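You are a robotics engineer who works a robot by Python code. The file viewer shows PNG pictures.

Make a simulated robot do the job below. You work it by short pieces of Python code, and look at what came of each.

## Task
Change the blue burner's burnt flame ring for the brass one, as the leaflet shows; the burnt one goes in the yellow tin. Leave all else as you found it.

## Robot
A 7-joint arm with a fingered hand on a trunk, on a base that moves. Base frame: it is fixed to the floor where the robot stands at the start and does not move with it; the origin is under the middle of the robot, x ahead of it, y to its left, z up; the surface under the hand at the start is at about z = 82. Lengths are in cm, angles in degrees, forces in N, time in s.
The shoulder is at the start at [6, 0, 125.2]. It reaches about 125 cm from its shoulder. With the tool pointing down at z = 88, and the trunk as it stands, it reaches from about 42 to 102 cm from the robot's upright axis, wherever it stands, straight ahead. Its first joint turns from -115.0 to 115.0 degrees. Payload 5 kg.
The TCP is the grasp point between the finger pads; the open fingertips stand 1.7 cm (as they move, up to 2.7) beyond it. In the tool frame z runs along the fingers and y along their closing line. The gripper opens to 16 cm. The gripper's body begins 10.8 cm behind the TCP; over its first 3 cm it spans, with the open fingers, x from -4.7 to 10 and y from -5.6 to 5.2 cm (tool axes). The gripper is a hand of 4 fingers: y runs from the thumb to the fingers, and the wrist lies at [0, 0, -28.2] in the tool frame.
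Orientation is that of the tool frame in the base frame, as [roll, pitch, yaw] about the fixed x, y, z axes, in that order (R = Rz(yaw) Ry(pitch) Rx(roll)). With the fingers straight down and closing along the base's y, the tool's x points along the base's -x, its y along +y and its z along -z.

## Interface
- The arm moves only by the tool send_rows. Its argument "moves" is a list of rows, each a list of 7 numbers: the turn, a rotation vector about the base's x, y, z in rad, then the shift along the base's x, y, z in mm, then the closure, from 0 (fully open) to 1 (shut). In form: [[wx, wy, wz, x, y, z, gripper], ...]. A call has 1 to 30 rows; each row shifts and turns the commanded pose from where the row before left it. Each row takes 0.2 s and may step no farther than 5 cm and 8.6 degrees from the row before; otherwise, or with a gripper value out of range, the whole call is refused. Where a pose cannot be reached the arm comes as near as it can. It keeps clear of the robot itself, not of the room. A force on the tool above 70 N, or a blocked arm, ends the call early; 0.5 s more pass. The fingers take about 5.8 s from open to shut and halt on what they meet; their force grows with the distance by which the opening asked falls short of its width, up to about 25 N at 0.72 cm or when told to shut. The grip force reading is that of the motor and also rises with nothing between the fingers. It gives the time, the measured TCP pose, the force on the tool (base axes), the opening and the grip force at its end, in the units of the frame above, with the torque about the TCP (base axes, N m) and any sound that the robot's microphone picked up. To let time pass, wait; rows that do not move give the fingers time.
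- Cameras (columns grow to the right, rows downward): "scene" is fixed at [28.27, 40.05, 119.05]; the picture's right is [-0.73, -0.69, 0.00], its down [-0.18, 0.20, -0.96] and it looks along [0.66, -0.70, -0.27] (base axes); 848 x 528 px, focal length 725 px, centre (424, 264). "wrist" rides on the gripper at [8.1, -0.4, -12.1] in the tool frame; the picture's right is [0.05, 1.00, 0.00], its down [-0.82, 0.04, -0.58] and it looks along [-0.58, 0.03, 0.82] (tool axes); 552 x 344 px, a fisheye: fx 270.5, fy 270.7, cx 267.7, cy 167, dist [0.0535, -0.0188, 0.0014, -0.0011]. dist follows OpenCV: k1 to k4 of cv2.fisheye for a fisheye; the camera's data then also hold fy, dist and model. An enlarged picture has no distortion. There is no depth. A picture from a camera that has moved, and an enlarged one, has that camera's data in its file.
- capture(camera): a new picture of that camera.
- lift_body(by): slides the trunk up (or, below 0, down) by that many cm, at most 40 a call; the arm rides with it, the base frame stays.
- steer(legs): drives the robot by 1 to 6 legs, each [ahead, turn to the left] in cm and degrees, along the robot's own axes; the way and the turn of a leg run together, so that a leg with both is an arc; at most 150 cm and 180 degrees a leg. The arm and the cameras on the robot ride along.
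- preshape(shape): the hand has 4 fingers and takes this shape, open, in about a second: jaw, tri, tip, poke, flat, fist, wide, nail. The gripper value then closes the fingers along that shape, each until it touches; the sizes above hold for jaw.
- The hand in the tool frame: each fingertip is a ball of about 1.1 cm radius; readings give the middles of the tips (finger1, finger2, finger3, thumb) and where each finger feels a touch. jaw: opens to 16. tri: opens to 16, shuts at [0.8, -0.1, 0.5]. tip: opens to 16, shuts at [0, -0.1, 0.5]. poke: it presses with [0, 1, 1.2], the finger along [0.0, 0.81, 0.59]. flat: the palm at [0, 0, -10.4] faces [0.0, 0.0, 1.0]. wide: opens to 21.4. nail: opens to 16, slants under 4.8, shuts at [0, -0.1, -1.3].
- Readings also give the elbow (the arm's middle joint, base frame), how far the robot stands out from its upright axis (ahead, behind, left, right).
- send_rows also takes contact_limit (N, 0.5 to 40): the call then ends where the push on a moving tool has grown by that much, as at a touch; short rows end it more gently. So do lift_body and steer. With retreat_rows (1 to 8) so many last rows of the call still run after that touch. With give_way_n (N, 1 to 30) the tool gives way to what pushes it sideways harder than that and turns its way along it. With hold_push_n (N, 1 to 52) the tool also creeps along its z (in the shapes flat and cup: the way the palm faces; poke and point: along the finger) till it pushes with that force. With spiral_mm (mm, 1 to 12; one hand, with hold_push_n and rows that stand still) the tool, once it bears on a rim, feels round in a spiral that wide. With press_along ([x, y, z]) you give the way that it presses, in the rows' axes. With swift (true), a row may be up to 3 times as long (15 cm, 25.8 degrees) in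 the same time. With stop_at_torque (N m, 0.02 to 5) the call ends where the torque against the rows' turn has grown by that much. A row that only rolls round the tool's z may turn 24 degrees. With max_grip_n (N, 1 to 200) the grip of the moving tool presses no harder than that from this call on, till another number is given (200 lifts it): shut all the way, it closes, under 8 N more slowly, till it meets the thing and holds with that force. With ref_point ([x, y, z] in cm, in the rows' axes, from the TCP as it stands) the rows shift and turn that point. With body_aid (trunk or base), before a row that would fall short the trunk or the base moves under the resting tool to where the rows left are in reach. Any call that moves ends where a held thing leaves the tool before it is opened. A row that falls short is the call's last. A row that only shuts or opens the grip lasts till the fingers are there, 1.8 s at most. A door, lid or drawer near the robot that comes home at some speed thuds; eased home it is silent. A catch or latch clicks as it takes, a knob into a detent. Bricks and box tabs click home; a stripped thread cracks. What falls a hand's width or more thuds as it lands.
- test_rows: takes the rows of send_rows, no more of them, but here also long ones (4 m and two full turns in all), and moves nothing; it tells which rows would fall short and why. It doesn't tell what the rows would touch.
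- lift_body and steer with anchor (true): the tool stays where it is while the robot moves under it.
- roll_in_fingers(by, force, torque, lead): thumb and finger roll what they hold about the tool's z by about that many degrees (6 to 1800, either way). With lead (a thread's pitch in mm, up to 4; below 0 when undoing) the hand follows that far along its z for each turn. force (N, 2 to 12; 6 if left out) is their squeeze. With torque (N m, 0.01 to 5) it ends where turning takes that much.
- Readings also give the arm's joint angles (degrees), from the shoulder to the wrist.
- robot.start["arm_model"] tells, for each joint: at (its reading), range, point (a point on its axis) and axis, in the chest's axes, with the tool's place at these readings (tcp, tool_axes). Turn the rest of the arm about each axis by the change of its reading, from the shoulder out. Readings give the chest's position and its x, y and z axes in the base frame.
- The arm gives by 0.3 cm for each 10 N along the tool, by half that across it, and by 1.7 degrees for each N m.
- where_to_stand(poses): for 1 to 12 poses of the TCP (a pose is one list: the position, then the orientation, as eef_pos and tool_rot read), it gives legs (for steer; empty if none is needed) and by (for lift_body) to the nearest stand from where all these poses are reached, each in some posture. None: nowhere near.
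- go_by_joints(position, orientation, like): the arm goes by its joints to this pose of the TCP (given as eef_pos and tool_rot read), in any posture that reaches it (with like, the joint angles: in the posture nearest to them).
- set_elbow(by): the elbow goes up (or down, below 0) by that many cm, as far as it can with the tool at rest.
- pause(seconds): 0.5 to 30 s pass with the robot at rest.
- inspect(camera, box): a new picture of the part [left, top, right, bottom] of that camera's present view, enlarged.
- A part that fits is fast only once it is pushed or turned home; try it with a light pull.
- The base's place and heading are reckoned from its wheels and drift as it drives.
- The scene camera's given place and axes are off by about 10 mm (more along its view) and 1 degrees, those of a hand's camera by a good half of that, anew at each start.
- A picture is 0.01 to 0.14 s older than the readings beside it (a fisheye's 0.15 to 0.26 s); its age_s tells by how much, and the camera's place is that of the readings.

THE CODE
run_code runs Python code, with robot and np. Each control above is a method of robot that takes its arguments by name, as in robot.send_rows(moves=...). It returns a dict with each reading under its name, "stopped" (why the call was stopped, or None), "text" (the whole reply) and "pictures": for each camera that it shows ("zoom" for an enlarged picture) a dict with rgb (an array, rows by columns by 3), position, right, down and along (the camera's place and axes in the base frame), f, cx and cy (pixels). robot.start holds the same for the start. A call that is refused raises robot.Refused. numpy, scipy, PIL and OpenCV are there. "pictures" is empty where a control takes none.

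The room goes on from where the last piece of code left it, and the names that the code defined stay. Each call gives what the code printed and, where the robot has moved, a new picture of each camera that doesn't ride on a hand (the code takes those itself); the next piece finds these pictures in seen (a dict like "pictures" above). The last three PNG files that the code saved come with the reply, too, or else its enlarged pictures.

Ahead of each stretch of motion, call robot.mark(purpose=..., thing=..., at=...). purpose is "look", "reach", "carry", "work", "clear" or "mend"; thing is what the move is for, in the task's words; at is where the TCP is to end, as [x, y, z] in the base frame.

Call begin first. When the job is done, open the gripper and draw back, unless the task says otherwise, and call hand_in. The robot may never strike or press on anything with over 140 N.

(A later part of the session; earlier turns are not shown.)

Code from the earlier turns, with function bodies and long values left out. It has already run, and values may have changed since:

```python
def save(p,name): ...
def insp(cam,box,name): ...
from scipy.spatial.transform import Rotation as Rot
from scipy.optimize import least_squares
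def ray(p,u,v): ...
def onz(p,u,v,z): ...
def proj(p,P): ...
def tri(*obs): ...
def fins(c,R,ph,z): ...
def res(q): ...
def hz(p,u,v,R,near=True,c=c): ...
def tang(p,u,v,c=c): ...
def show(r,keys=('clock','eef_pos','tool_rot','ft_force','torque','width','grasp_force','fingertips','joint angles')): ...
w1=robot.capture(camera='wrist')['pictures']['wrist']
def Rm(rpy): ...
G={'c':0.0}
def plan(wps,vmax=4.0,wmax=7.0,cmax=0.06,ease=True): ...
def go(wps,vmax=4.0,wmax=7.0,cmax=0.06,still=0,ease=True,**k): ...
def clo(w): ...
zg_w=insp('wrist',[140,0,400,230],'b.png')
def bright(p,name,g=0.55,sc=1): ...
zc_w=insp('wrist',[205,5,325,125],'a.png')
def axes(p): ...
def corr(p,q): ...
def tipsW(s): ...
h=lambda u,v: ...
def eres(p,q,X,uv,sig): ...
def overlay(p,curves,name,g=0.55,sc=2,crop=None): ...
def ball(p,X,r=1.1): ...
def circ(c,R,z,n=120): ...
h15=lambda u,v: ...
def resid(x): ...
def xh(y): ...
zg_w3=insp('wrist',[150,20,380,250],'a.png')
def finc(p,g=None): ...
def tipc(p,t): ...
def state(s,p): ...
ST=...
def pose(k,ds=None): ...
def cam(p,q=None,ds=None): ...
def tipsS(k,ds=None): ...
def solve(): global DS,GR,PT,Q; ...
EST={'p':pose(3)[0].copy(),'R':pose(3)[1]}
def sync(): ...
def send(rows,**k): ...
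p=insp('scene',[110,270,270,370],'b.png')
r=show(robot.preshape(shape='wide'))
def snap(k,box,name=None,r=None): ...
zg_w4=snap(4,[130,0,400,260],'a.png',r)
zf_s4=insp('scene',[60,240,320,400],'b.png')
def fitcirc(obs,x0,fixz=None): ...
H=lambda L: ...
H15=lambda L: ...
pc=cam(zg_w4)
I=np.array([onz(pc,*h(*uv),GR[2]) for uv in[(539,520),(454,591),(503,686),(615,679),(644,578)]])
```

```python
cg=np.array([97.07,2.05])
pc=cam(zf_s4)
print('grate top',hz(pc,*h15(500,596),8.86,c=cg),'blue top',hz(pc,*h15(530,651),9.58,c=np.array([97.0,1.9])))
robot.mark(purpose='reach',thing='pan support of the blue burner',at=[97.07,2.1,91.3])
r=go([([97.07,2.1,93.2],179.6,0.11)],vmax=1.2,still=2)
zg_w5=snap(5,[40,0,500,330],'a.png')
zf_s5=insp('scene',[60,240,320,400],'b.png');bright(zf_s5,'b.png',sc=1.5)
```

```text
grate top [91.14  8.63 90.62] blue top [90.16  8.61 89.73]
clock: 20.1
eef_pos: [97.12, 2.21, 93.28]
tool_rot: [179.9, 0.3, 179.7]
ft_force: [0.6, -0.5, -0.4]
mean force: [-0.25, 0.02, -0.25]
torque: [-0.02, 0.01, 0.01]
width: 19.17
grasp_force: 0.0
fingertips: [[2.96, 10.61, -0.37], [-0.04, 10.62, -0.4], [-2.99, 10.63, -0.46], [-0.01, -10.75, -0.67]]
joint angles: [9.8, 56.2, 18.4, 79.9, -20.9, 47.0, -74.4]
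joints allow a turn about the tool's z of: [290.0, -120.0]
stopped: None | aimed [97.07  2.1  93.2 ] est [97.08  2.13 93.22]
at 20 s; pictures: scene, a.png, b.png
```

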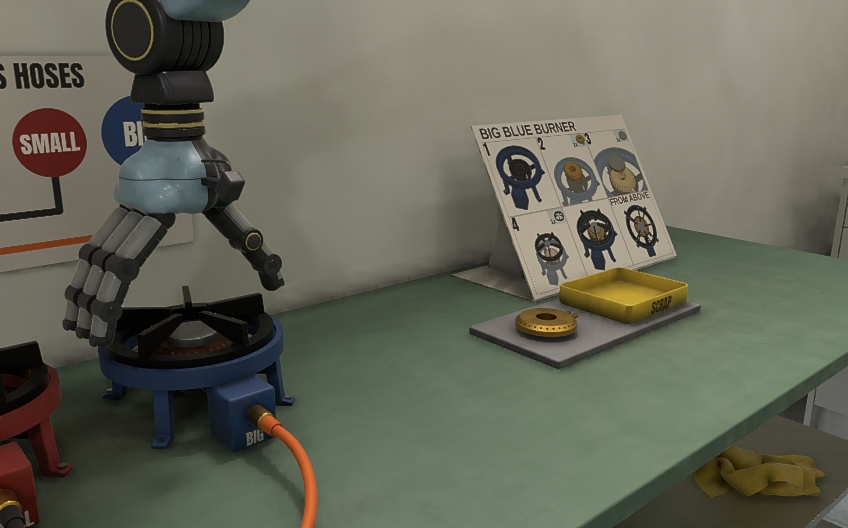

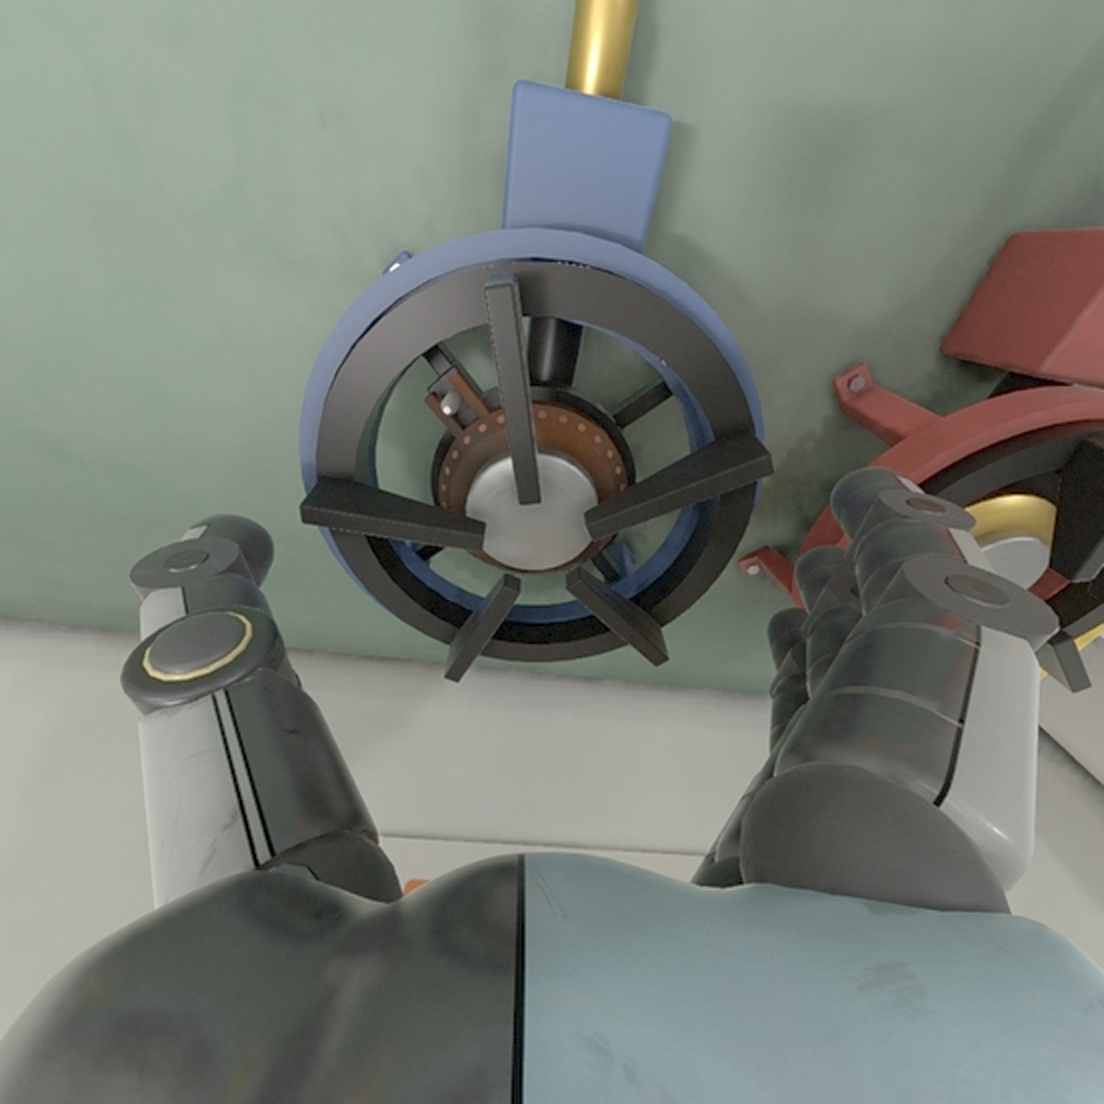

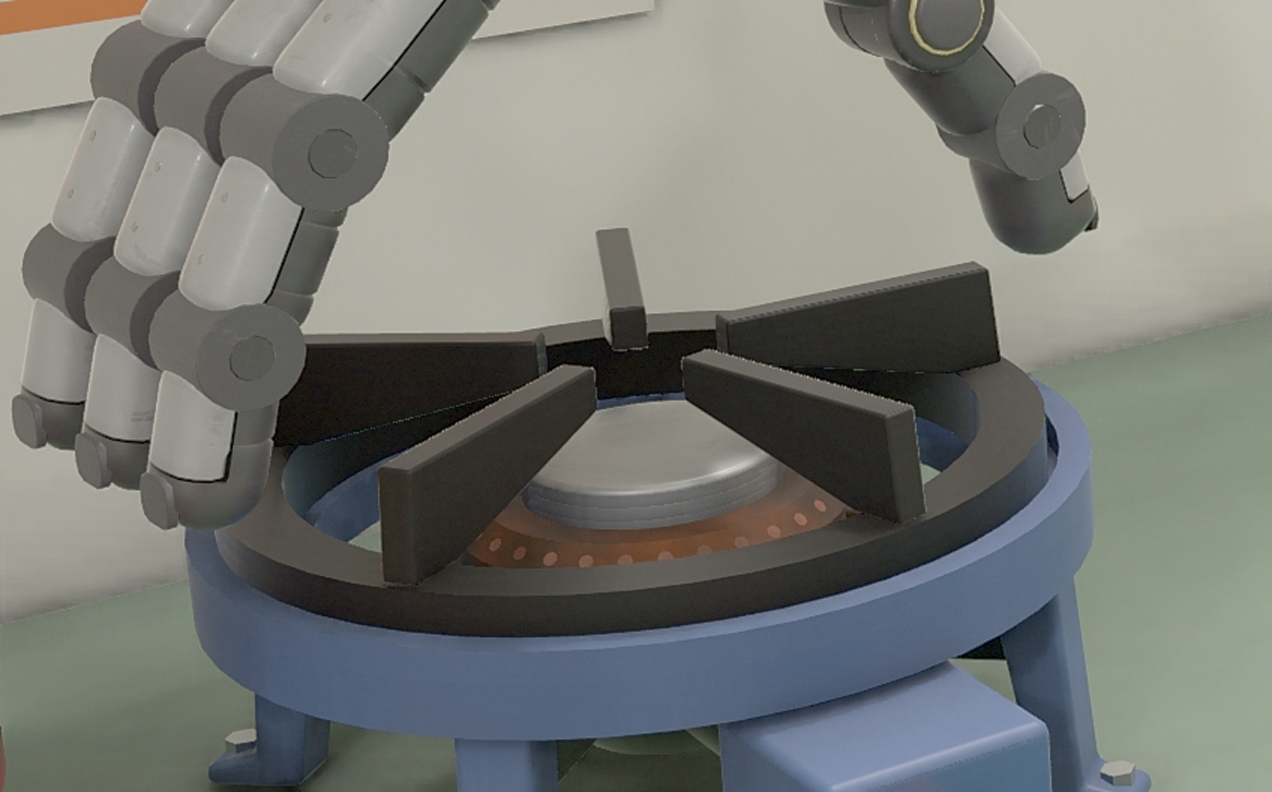

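```python
RG=(Rot.from_rotvec([np.radians(1.2),0,0])*Rm([180,0,179.6])).as_euler('xyz',degrees=True).tolist()
robot.mark(purpose='reach',thing='pan support of the blue burner',at=[97.07,2.05,90.88])
r=go([([97.07,2.05,90.88],RG,0.125)],vmax=0.8,contact_limit=6)
if not r['stopped']:
    r=send([[0,0,0,0,0,0,0.27]]*3,max_grip_n=24)
zg_w6=snap(6,[40,0,500,330],'a.png')
zf_s6=insp('scene',[60,240,320,400],'b.png');bright(zf_s6,'b.png',sc=1.5)
```

```text
clock: 21.8
eef_pos: [97.11, 2.01, 90.71]
tool_rot: [178.6, 0.1, 179.2]
ft_force: [0.0, -0.4, -0.9]
torque: [-0.03, -0.02, -0.03]
width: 19.15
grasp_force: 0.0
fingertips: [[2.97, 10.38, -0.29], [-0.03, 10.37, -0.29], [-3.02, 10.38, -0.34], [-0.05, -10.56, -0.52]]
joint angles: [10.4, 58.2, 18.7, 79.3, -20.5, 45.7, -74.8]
joints allow a turn about the tool's z of: [300.0, -120.0]
stopped: None | aimed [97.07  2.05 90.88] est [97.08  2.04 90.83] 

clock: 23.4
eef_pos: [97.15, 1.96, 91.06]
tool_rot: [179.3, 0.1, 179.5]
ft_force: [2.8, -0.2, 6.4]
mean force: [0.77, -0.95, 3.15]
torque: [-0.34, 0.1, 0.13]
width: 16.27
grasp_force: 24.0
fingertips: [[3.0, 9.08, 0.58], [0.01, 9.42, 0.32], [-3.0, 8.92, 0.54], [0.04, -9.58, 0.2]]
touch: [[2.72, 8.43, 0.78], [0.02, 8.67, 0.54], [-2.88, 8.33, 0.79], [0.04, -8.81, 0.54]]
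joint angles: [10.1, 58.0, 18.4, 79.2, -20.8, 46.0, -74.8]
joints allow a turn about the tool's z of: [300.0, -120.0]
stopped: None | aimed [97.08  2.04 90.83] est [97.1   2.01 90.9 ]
at 23 s; pictures: scene, a.png, b.png
```

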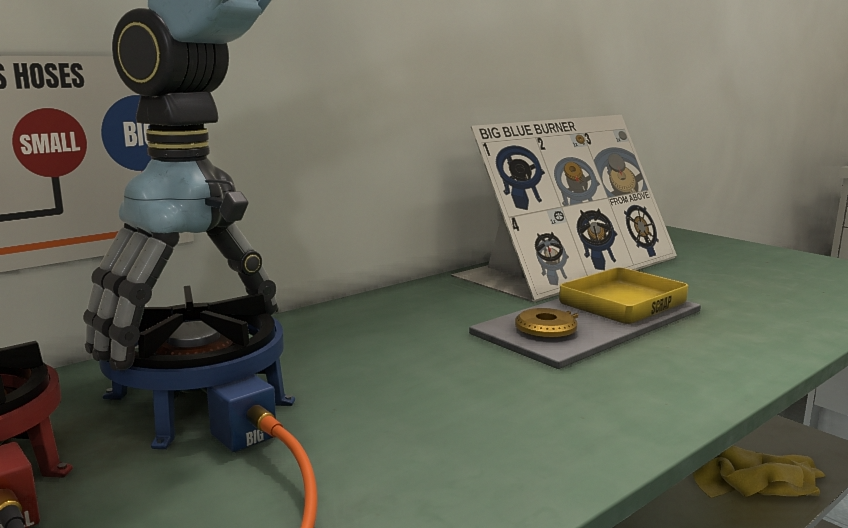

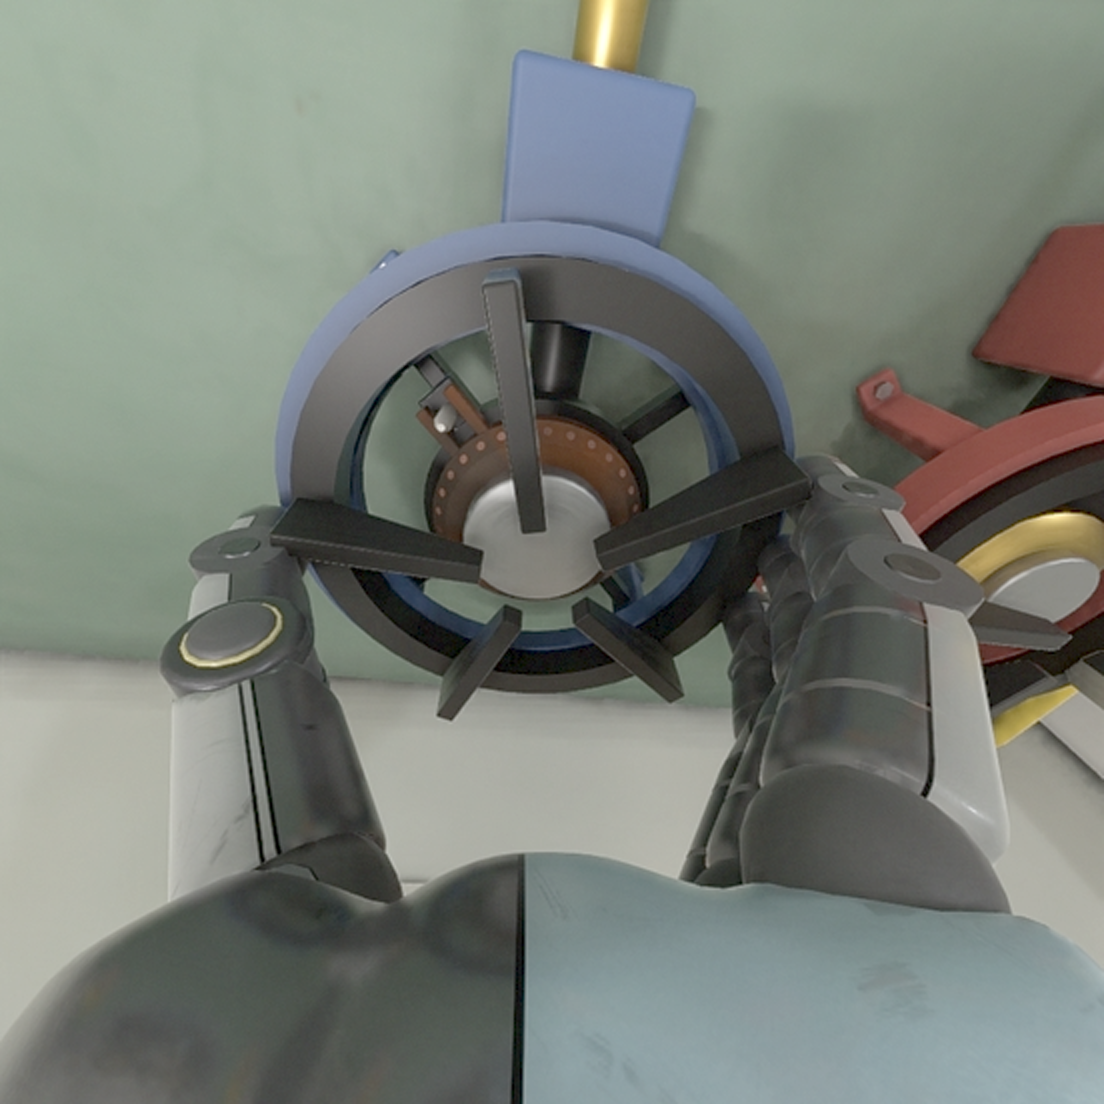

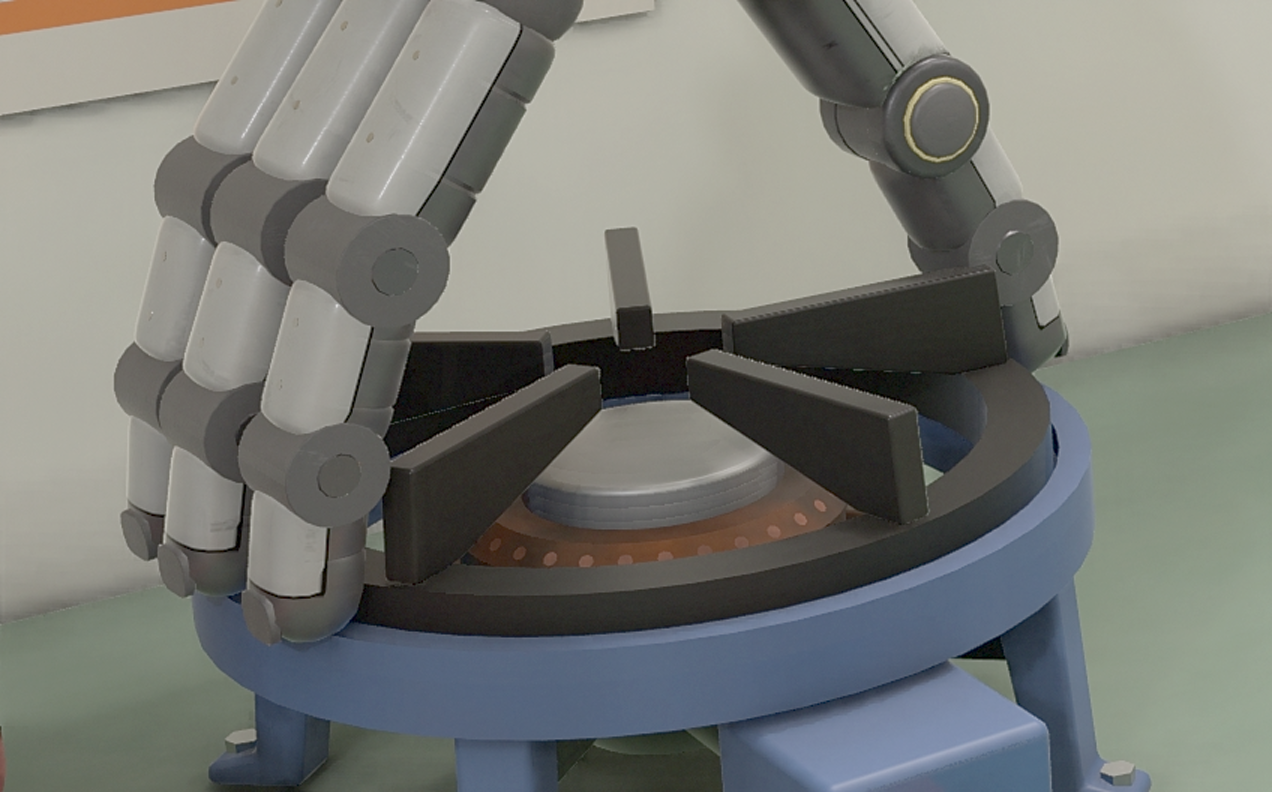

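```python
GRIP_G=dict(p=EST['p'].copy(),R=EST['R'])
robot.mark(purpose='carry',thing='pan support of the blue burner',at=[74,-17,84])
r=go([(EST['p']+[0,0,1.0],None,None)],vmax=0.5,still=3)
zf_s7=insp('scene',[60,240,320,400],'b.png');bright(zf_s7,'b.png',sc=1.5)
```

```text
clock: 25.3
eef_pos: [97.27, 1.94, 92.08]
tool_rot: [179.3, 0.2, 179.1]
ft_force: [2.1, -3.1, 5.9]
mean force: [2.55, -3.62, 8.81]
torque: [-0.14, 0.02, 0.0]
width: 15.43
grasp_force: 1.7
fingertips: [[2.99, 8.47, 0.68], [0.03, 8.39, 0.83], [-2.95, 8.52, 0.71], [0.03, -8.99, 0.56]]
touch: [[3.39, 8.02, 1.3], [0.08, 8.45, 1.73], -, [0.22, -8.51, 1.08]]
joint angles: [10.2, 57.1, 18.6, 79.4, -20.5, 46.5, -74.6]
joints allow a turn about the tool's z of: [300.0, -120.0]
stopped: None | aimed [97.1   2.01 91.9 ] est [97.15  1.99 91.95]
at 25 s; pictures: scene, b.png
```

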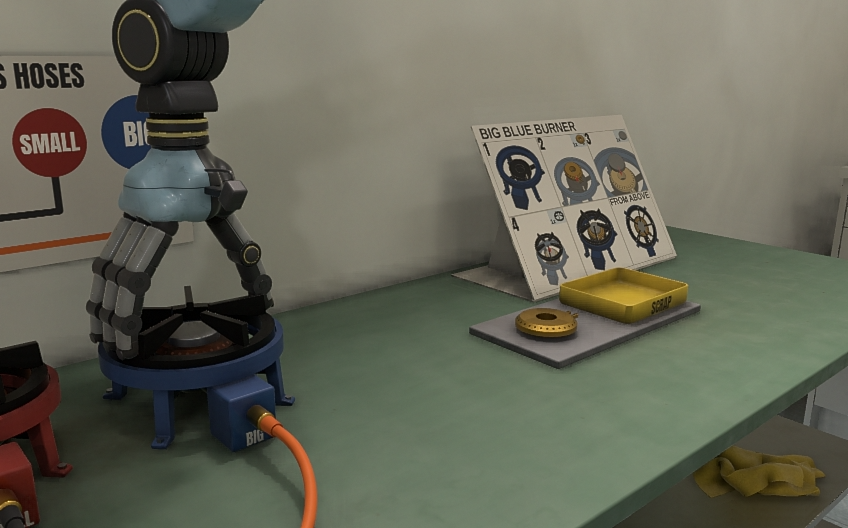

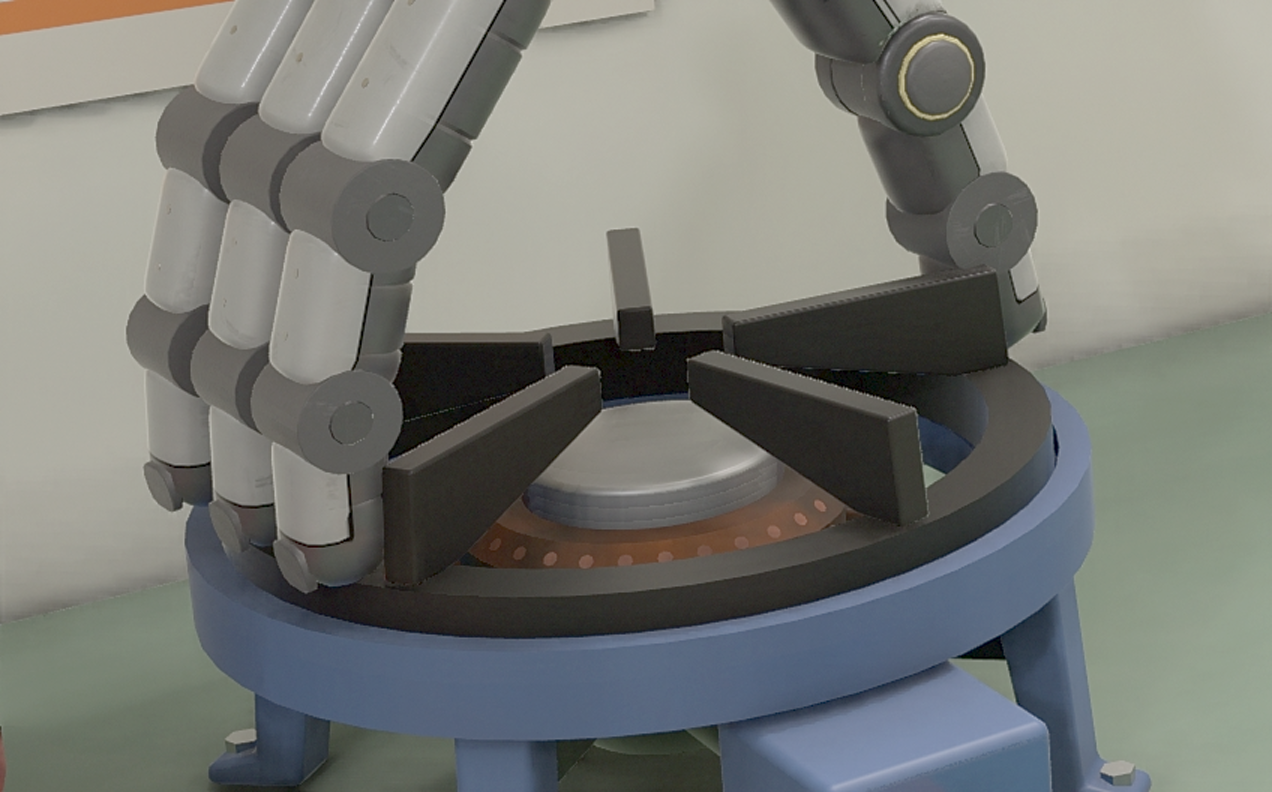

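```python
zg_w7=snap(7,[110,0,420,290],'a.png')
```

```text
at 25 s; pictures: a.png
```

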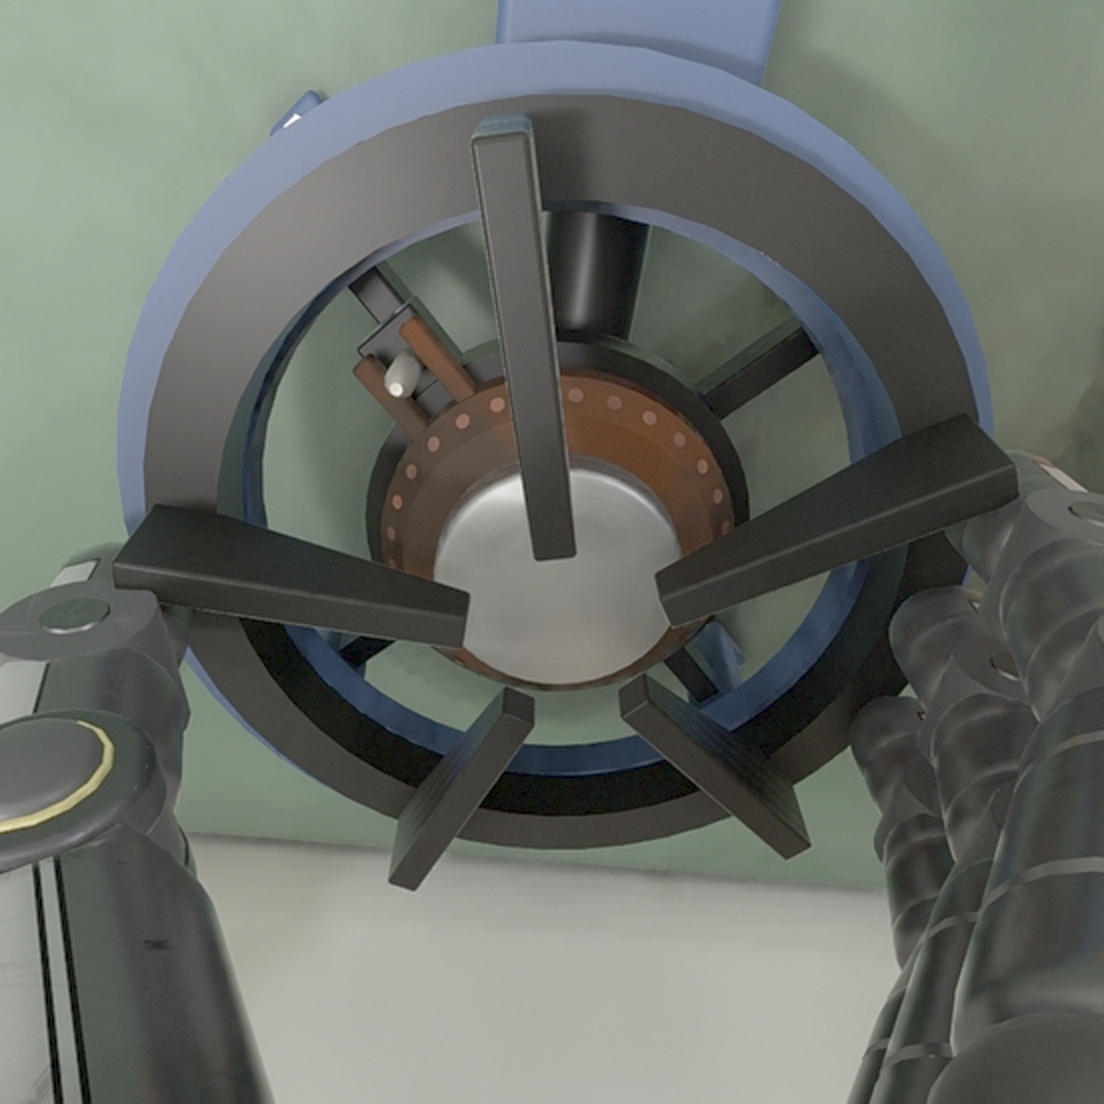

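```python
def fitgrate(obs,x0):
    def f(x): return np.concatenate([proj(cam(p),fins(x[:2],x[4] if io=='o' else GR[4],x[3],x[2])[k])[0]-np.array(uv) for p,io,k,uv in obs]+[[30*(x[4]-8.42)]])
    r=least_squares(f,[*x0,8.42]);return r.x,np.sqrt(np.mean(r.fun**2))
g7,e=fitgrate([(zg_w7,io,k,h(*uv)) for io,k,uv in[('i',2,(556,558)),('i',3,(464,631)),('i',4,(518,720)),('i',0,(636,709)),('i',1,(667,611)),('o',2,(501,137)),('o',3,(114,575)),('o',4,(402,886)),('o',0,(798,853)),('o',1,(1017,480))]],[97,2,93,45]);print(g7,e,pose(7)[0],pose(7)[1].as_euler('xyz',degrees=True))
```

```text
[96.88  2.02 92.93 44.21  8.41] 0.5954531514766134 [97.23  1.94 92.08] [179.3    0.21 179.15]
at 25 s; pictures: none, as the robot has not moved
```

```python
EST['p']=np.array([97.1,2.03,91.86]);EST['R']=Rm([178.9,0.1,179.4]);sync()
cg=np.array([96.95,1.98]);YG=170.3
pg=cg-1.35*xh(YG-90)
robot.mark(purpose='mend',thing='pan support of the blue burner',at=[*map(float,pg),92.45])
G['c']=0.245
r=go([([97.1,2.0,92.3],None,0.245),([*pg,92.45],YG,0.25)],vmax=0.5,wmax=3,contact_limit=8)
zg_w8=snap(8,[90,0,440,300],'a.png')
zf_s8=insp('scene',[60,240,320,400],'b.png');bright(zf_s8,'b.png',sc=1.5)
```

```text
clock: 26.9
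eef_pos: [96.7, 0.82, 92.37]
tool_rot: [179.8, -0.1, 170.2]
ft_force: [-0.1, 0.2, 0.5]
torque: [-0.01, 0.02, 0.02]
width: 15.8
grasp_force: 0.0
fingertips: [[3.03, 9.08, 0.62], [-0.05, 9.06, 0.59], [-2.92, 8.93, 0.63], [-0.03, -9.28, 0.36]]
joint angles: [9.7, 56.2, 16.3, 80.3, -18.5, 46.2, -67.6]
joints allow a turn about the tool's z of: [290.0, -130.0]
stopped: None | aimed [96.72  0.65 92.45] est [96.72  0.7  92.43]
at 27 s; pictures: scene, a.png, b.png
```

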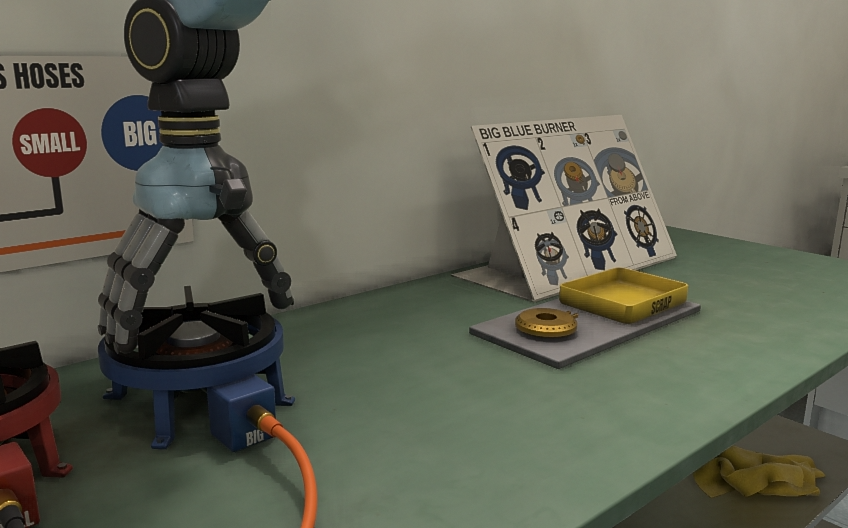

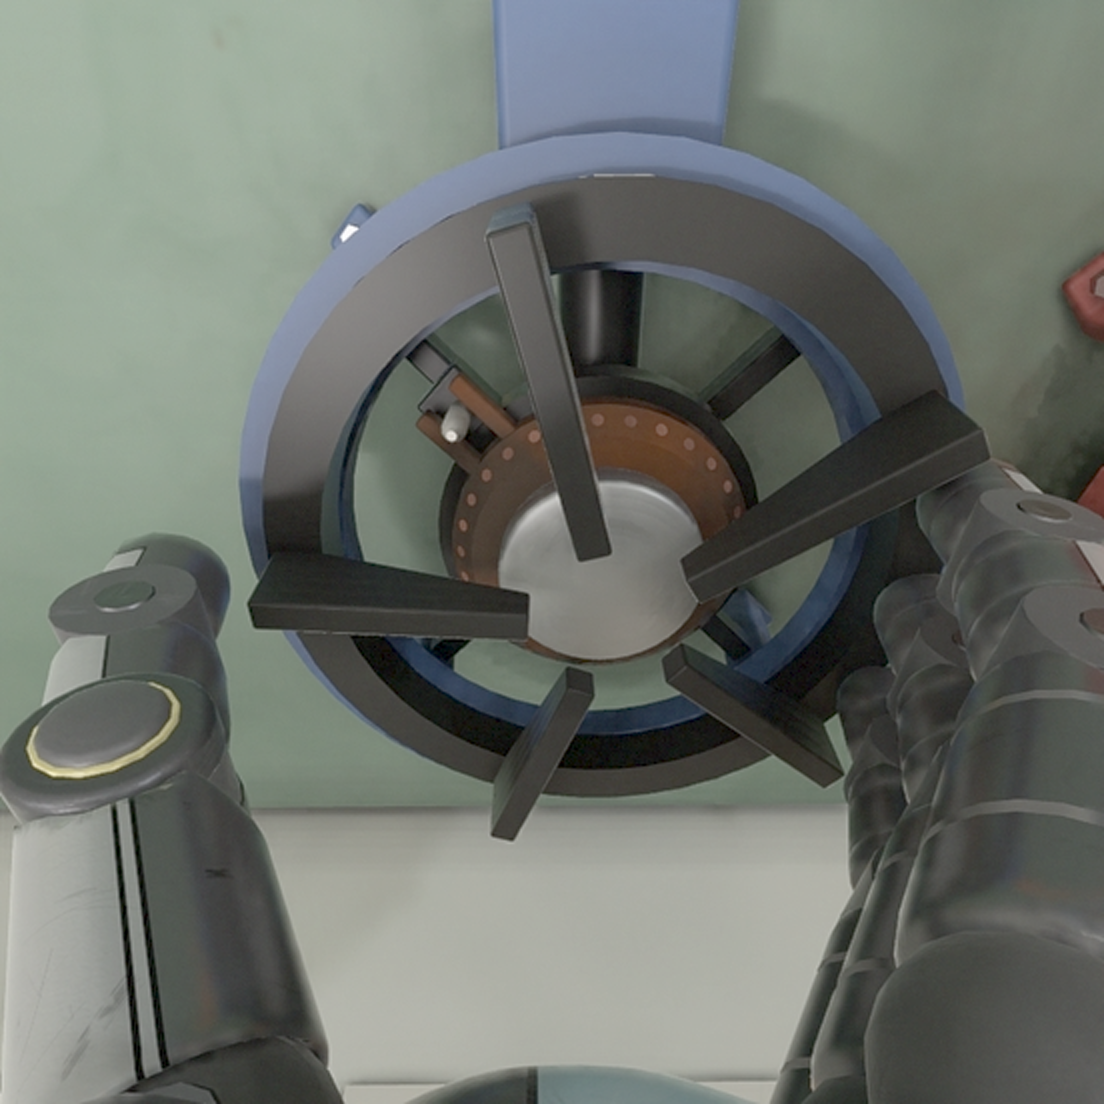

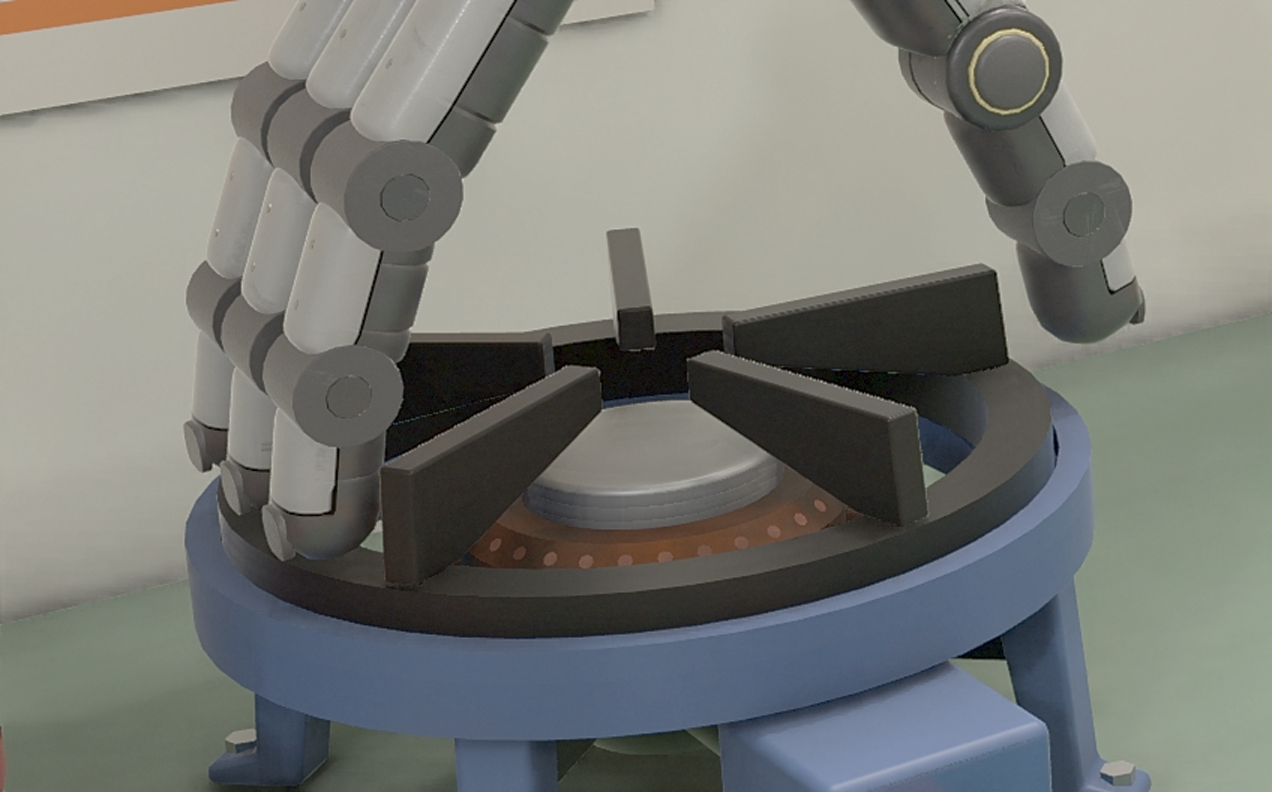

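```python
g8,e=fitgrate([(zg_w8,io,k,h(*uv)) for io,k,uv in[('i',2,(595,558)),('i',3,(528,627)),('i',4,(580,694)),('i',0,(674,681)),('i',1,(693,589)),('o',2,(511,230)),('o',3,(250,616)),('o',4,(502,837)),('o',0,(833,780)),('o',1,(987,444))]],[97,2,93,45]);print(g8,e)
P,R=pose(8);ft=R.inv().apply(fins(g8[:2],8.42,g8[3],g8[2])-P);ct=R.inv().apply(g8[:3]-P);print(ft,ct)
if abs(ft[3][0])<0.2:
    robot.mark(purpose='reach',thing='pan support of the blue burner',at=[*map(float,EST['p'])])
    d=R.apply([0.5*(ft[3][0]+ct[0]),0,0])*10
    r=send([[0,0,0,float(d[0]),float(d[1]),-0.7,0.29]]+[[0,0,0,0,0,0,0.45]]*3,max_grip_n=18)
    zg_w9=snap(9,[90,0,440,300],'a.png')
    zf_s9=insp('scene',[60,240,320,400],'b.png');bright(zf_s9,'b.png',sc=1.5)
```

```text
[96.89  1.96 93.07 43.38  8.41] 1.094666896951255
[[-5.06  7.96 -0.68]
 [ 4.83  8.11 -0.65]
 [ 8.03 -1.26 -0.68]
 [ 0.11 -7.2  -0.73]
 [-7.98 -1.5  -0.72]] [-0.02  1.22 -0.69]
clock: 29.1
eef_pos: [96.73, 0.77, 92.44]
tool_rot: [180.0, -0.2, 170.2]
ft_force: [-0.6, -1.5, 0.6]
mean force: [0.13, -1.19, 1.08]
torque: [-0.12, 0.02, -0.02]
width: 12.72
grasp_force: 17.6
fingertips: [[2.97, 7.63, 0.59], [-0.09, 6.18, 0.79], [-2.96, 7.68, 0.65], [0.03, -8.03, 0.43]]
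touch: [[3.7, 7.08, 0.6], -, [-3.73, 7.18, 0.58], [0.02, -7.0, 0.2]]
joint angles: [9.6, 56.2, 16.2, 80.3, -18.6, 46.3, -67.5]
joints allow a turn about the tool's z of: [290.0, -130.0]
stopped: None | aimed [96.67  0.71 92.36] est [96.69  0.73 92.38]
at 29 s; pictures: scene, a.png, b.png
```

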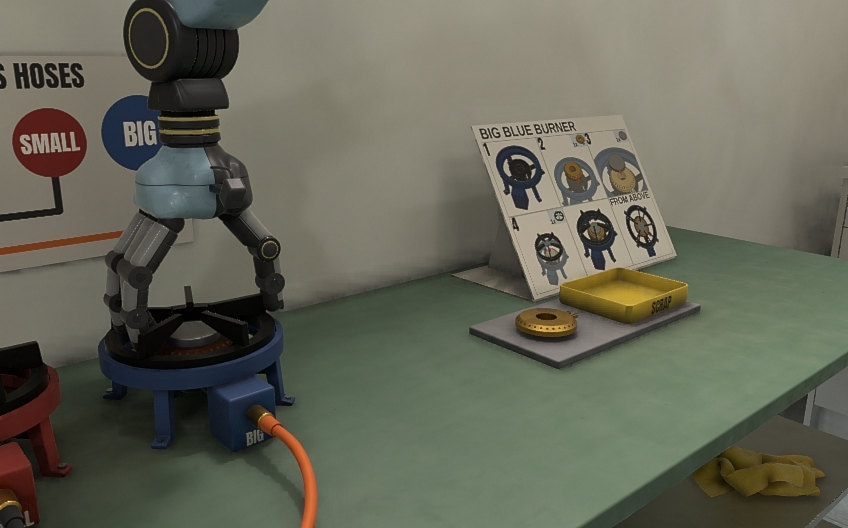

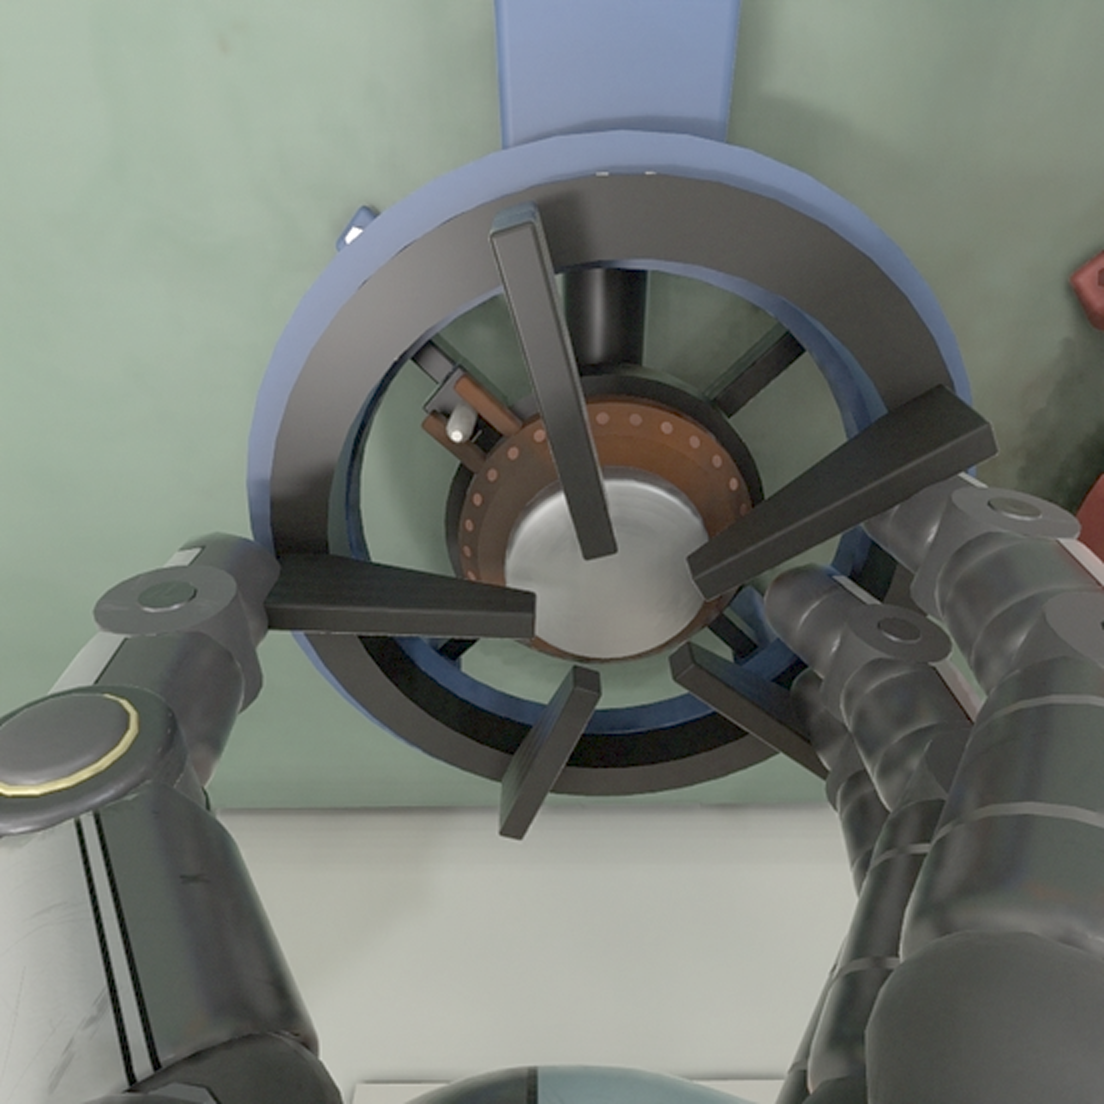

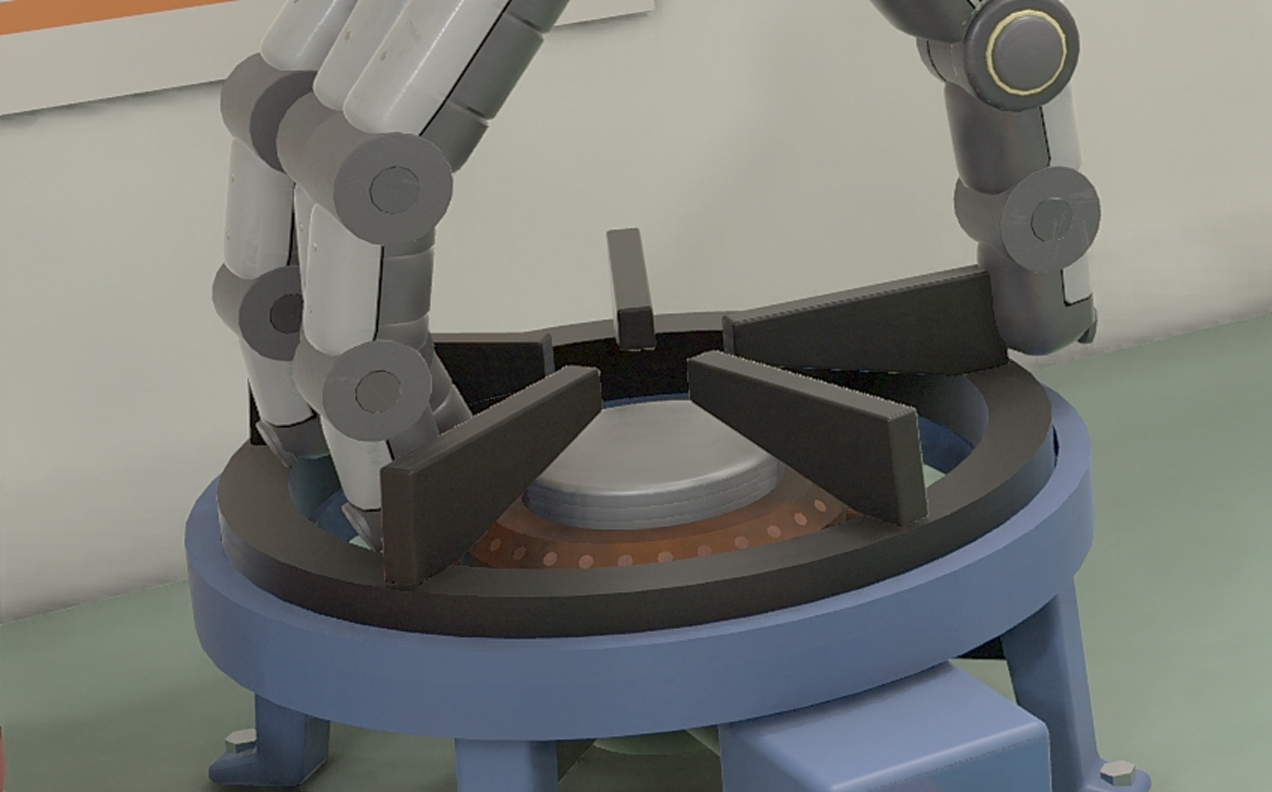

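```python
GRIP_G=dict(p=EST['p'].copy(),R=EST['R'])
robot.mark(purpose='carry',thing='pan support of the blue burner',at=[76,-19,85.5])
r=go([(EST['p']+[0,0,1.5],None,None)],vmax=0.6,still=3)
zf_s10=insp('scene',[60,240,320,400],'b.png');bright(zf_s10,'b.png',sc=1.5)
w10=robot.capture(camera='wrist')['pictures']['wrist'];bright(w10,'a.png',sc=2)
pc=cam(w1)
for n,(u,v,z) in dict(b1=(263,56,83),b2=(249,146,83),hose1=(468,120,84),hose2=(495,72,83),hose3=(525,59,83),leaf=(162,219,82),leaf2=(155,147,82),t1=(59,57,85.5),t2=(149,56,85.5),t3=(147,134,85.5),t4=(68,125,85.5)).items(): print(n,onz(pc,u,v,z))
```

```text
clock: 30.9
eef_pos: [96.85, 0.68, 93.87]
tool_rot: [-180.0, -0.2, 170.3]
ft_force: [-0.7, 0.4, -11.1]
mean force: [-0.2, -0.02, -11.37]
torque: [-0.17, 0.02, 0.03]
width: 12.66
grasp_force: 18.1
fingertips: [[2.97, 7.63, 0.59], [-0.09, 6.18, 0.79], [-2.98, 7.55, 0.71], [0.03, -8.03, 0.43]]
touch: [[3.67, 7.08, 0.61], -, [-3.74, 7.19, 0.52], [-0.02, -7.0, 0.26]]
joint angles: [9.7, 55.1, 16.4, 80.4, -18.4, 47.3, -67.6]
joints allow a turn about the tool's z of: [290.0, -130.0]
stopped: None | aimed [96.69  0.73 93.88] est [96.74  0.71 93.88] 

b1 [ 72.35 -33.24  83.  ]
b2 [ 88.01 -35.05  83.  ]
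hose1 [78.99  5.31 84.  ]
hose2 [68.95  9.01 83.  ]
hose3 [64.48 16.57 83.  ]
leaf [109.01 -55.36  82.  ]
leaf2 [ 89.49 -52.9   82.  ]
t1 [ 70.34 -66.66  85.5 ]
t2 [ 71.72 -49.81  85.5 ]
t3 [ 84.79 -52.22  85.5 ]
t4 [ 82.97 -68.63  85.5 ]
at 31 s; pictures: scene, b.png, a.png
```

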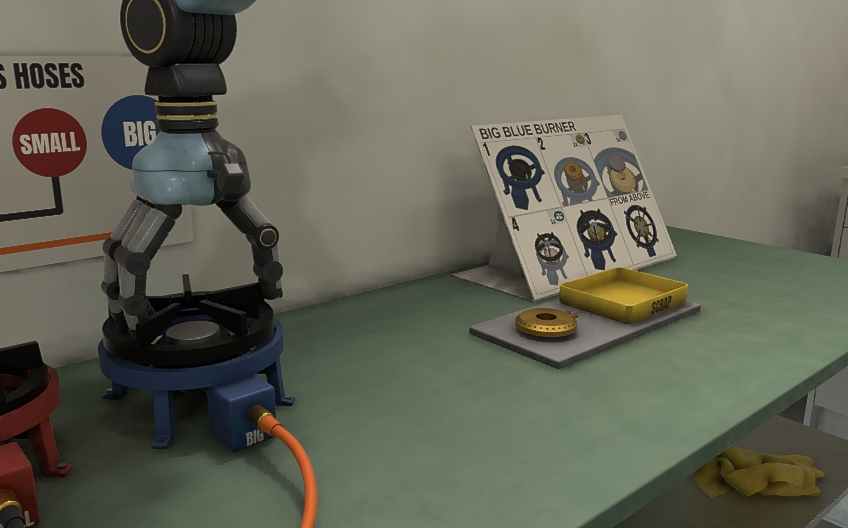

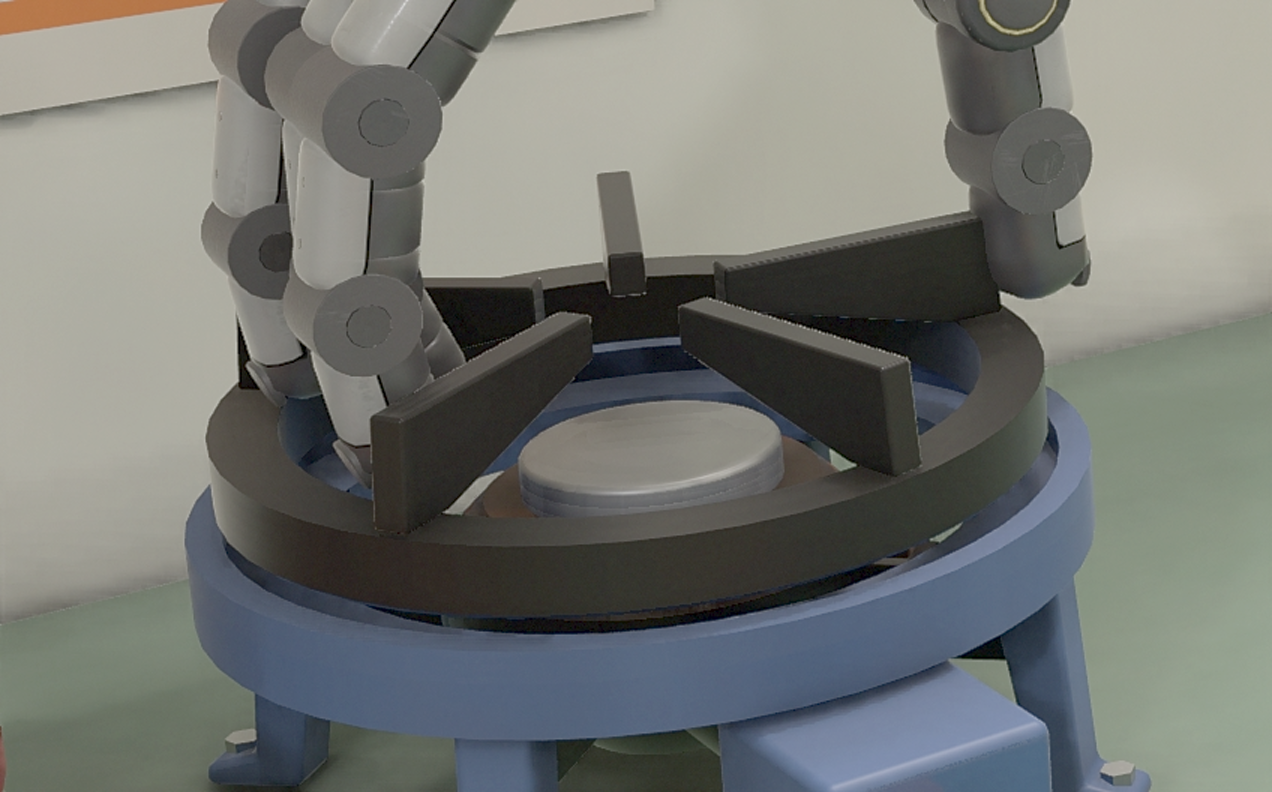

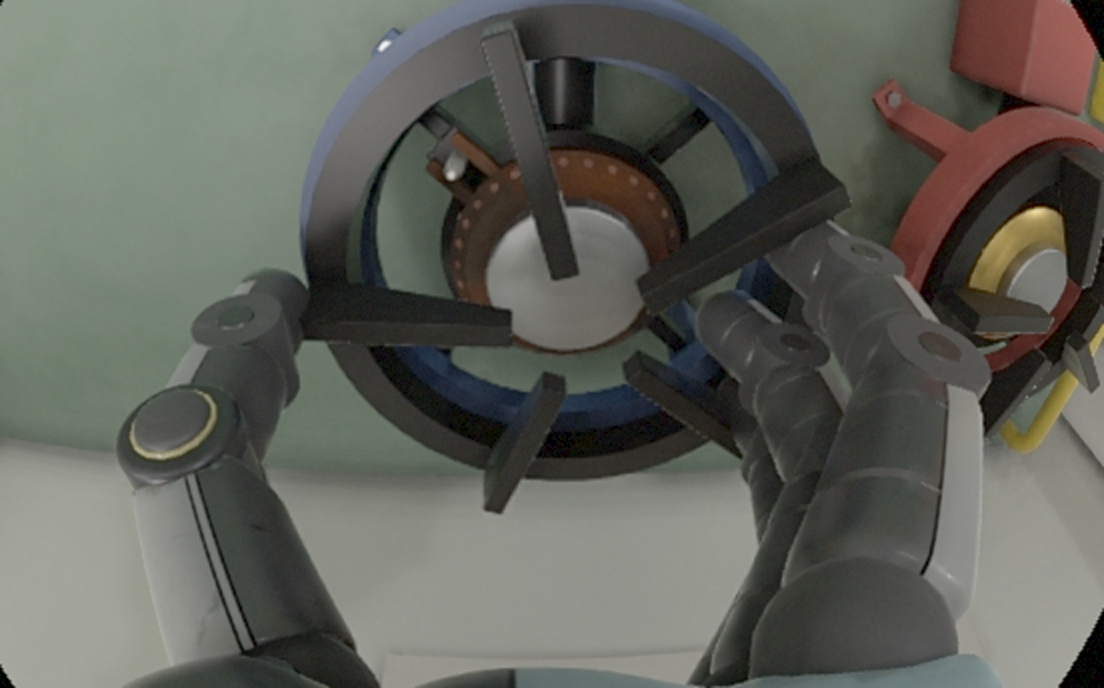

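```python
robot.mark(purpose='carry',thing='pan support of the blue burner',at=[77,-18,85.4])
p0=EST['p'].copy()
r=go([([p0[0],p0[1],95.2],None,None),([p0[0]-1.5,p0[1]-1.5,96.2],None,None),([82,-13.5,96.0],None,None),([78,-17,93.5],None,None),([77,-18,90],None,None),([77,-18,86.6],None,None)],vmax=2.0,max_grip_n=22)
if not r['stopped'] and r['ft_force'][2]<-9:
    r=go([([77,-18,84.6],None,None)],vmax=0.25,ease=False,contact_limit=8)
    r=show(robot.pause(seconds=0.5)) if False else r
zs=insp('scene',[330,250,570,440],'b.png');bright(zs,'b.png')
```

```text
clock: 36.1
eef_pos: [77.1, -18.05, 86.63]
tool_rot: [-180.0, -0.2, 170.3]
ft_force: [-0.6, -0.5, -10.8]
torque: [-0.16, 0.04, -0.01]
width: 12.53
grasp_force: 22.0
fingertips: [[2.97, 7.63, 0.59], [-0.03, 5.99, 0.79], [-3.01, 7.61, 0.64], [0.03, -8.03, 0.43]]
touch: [[3.61, 7.12, 0.56], -, [-3.73, 7.19, 0.52], [0.02, -6.99, 0.19]]
joint angles: [26.9, 48.6, 12.5, 109.2, -22.9, 24.8, -77.8]
joints allow a turn about the tool's z of: [320.0, -130.0]
stopped: None | aimed [ 77.  -18.   86.6] est [ 77.03 -18.01  86.61] 

clock: 38.2
eef_pos: [76.99, -18.03, 85.48]
tool_rot: [179.7, -0.7, 170.3]
ft_force: [-0.5, -0.4, -9.3]
torque: [0.0, 0.11, 0.05]
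width: 12.49
grasp_force: 21.7
fingertips: [[2.97, 7.63, 0.59], [-0.03, 5.99, 0.79], [-3.01, 7.61, 0.64], [0.03, -8.03, 0.43]]
touch: [[3.62, 7.14, 0.56], -, [-3.5, 7.19, 0.72], [0.01, -6.99, 0.19]]
joint angles: [27.0, 49.8, 12.6, 108.6, -23.0, 24.7, -78.0]
joints allow a turn about the tool's z of: [320.0, -130.0]
stopped in row 8: the force on the tool changed by as much as was asked; the commanded pose now lies on the row's line, as far along as the tool got
stopped: stopped in row 8: the force on the tool changed by as much as was asked; the commanded pose now lies on the row's line, as far along as the tool got | aimed [ 77.  -18.   84.6] est [ 76.99 -18.03  85.48]
at 38 s; pictures: scene, b.png
```

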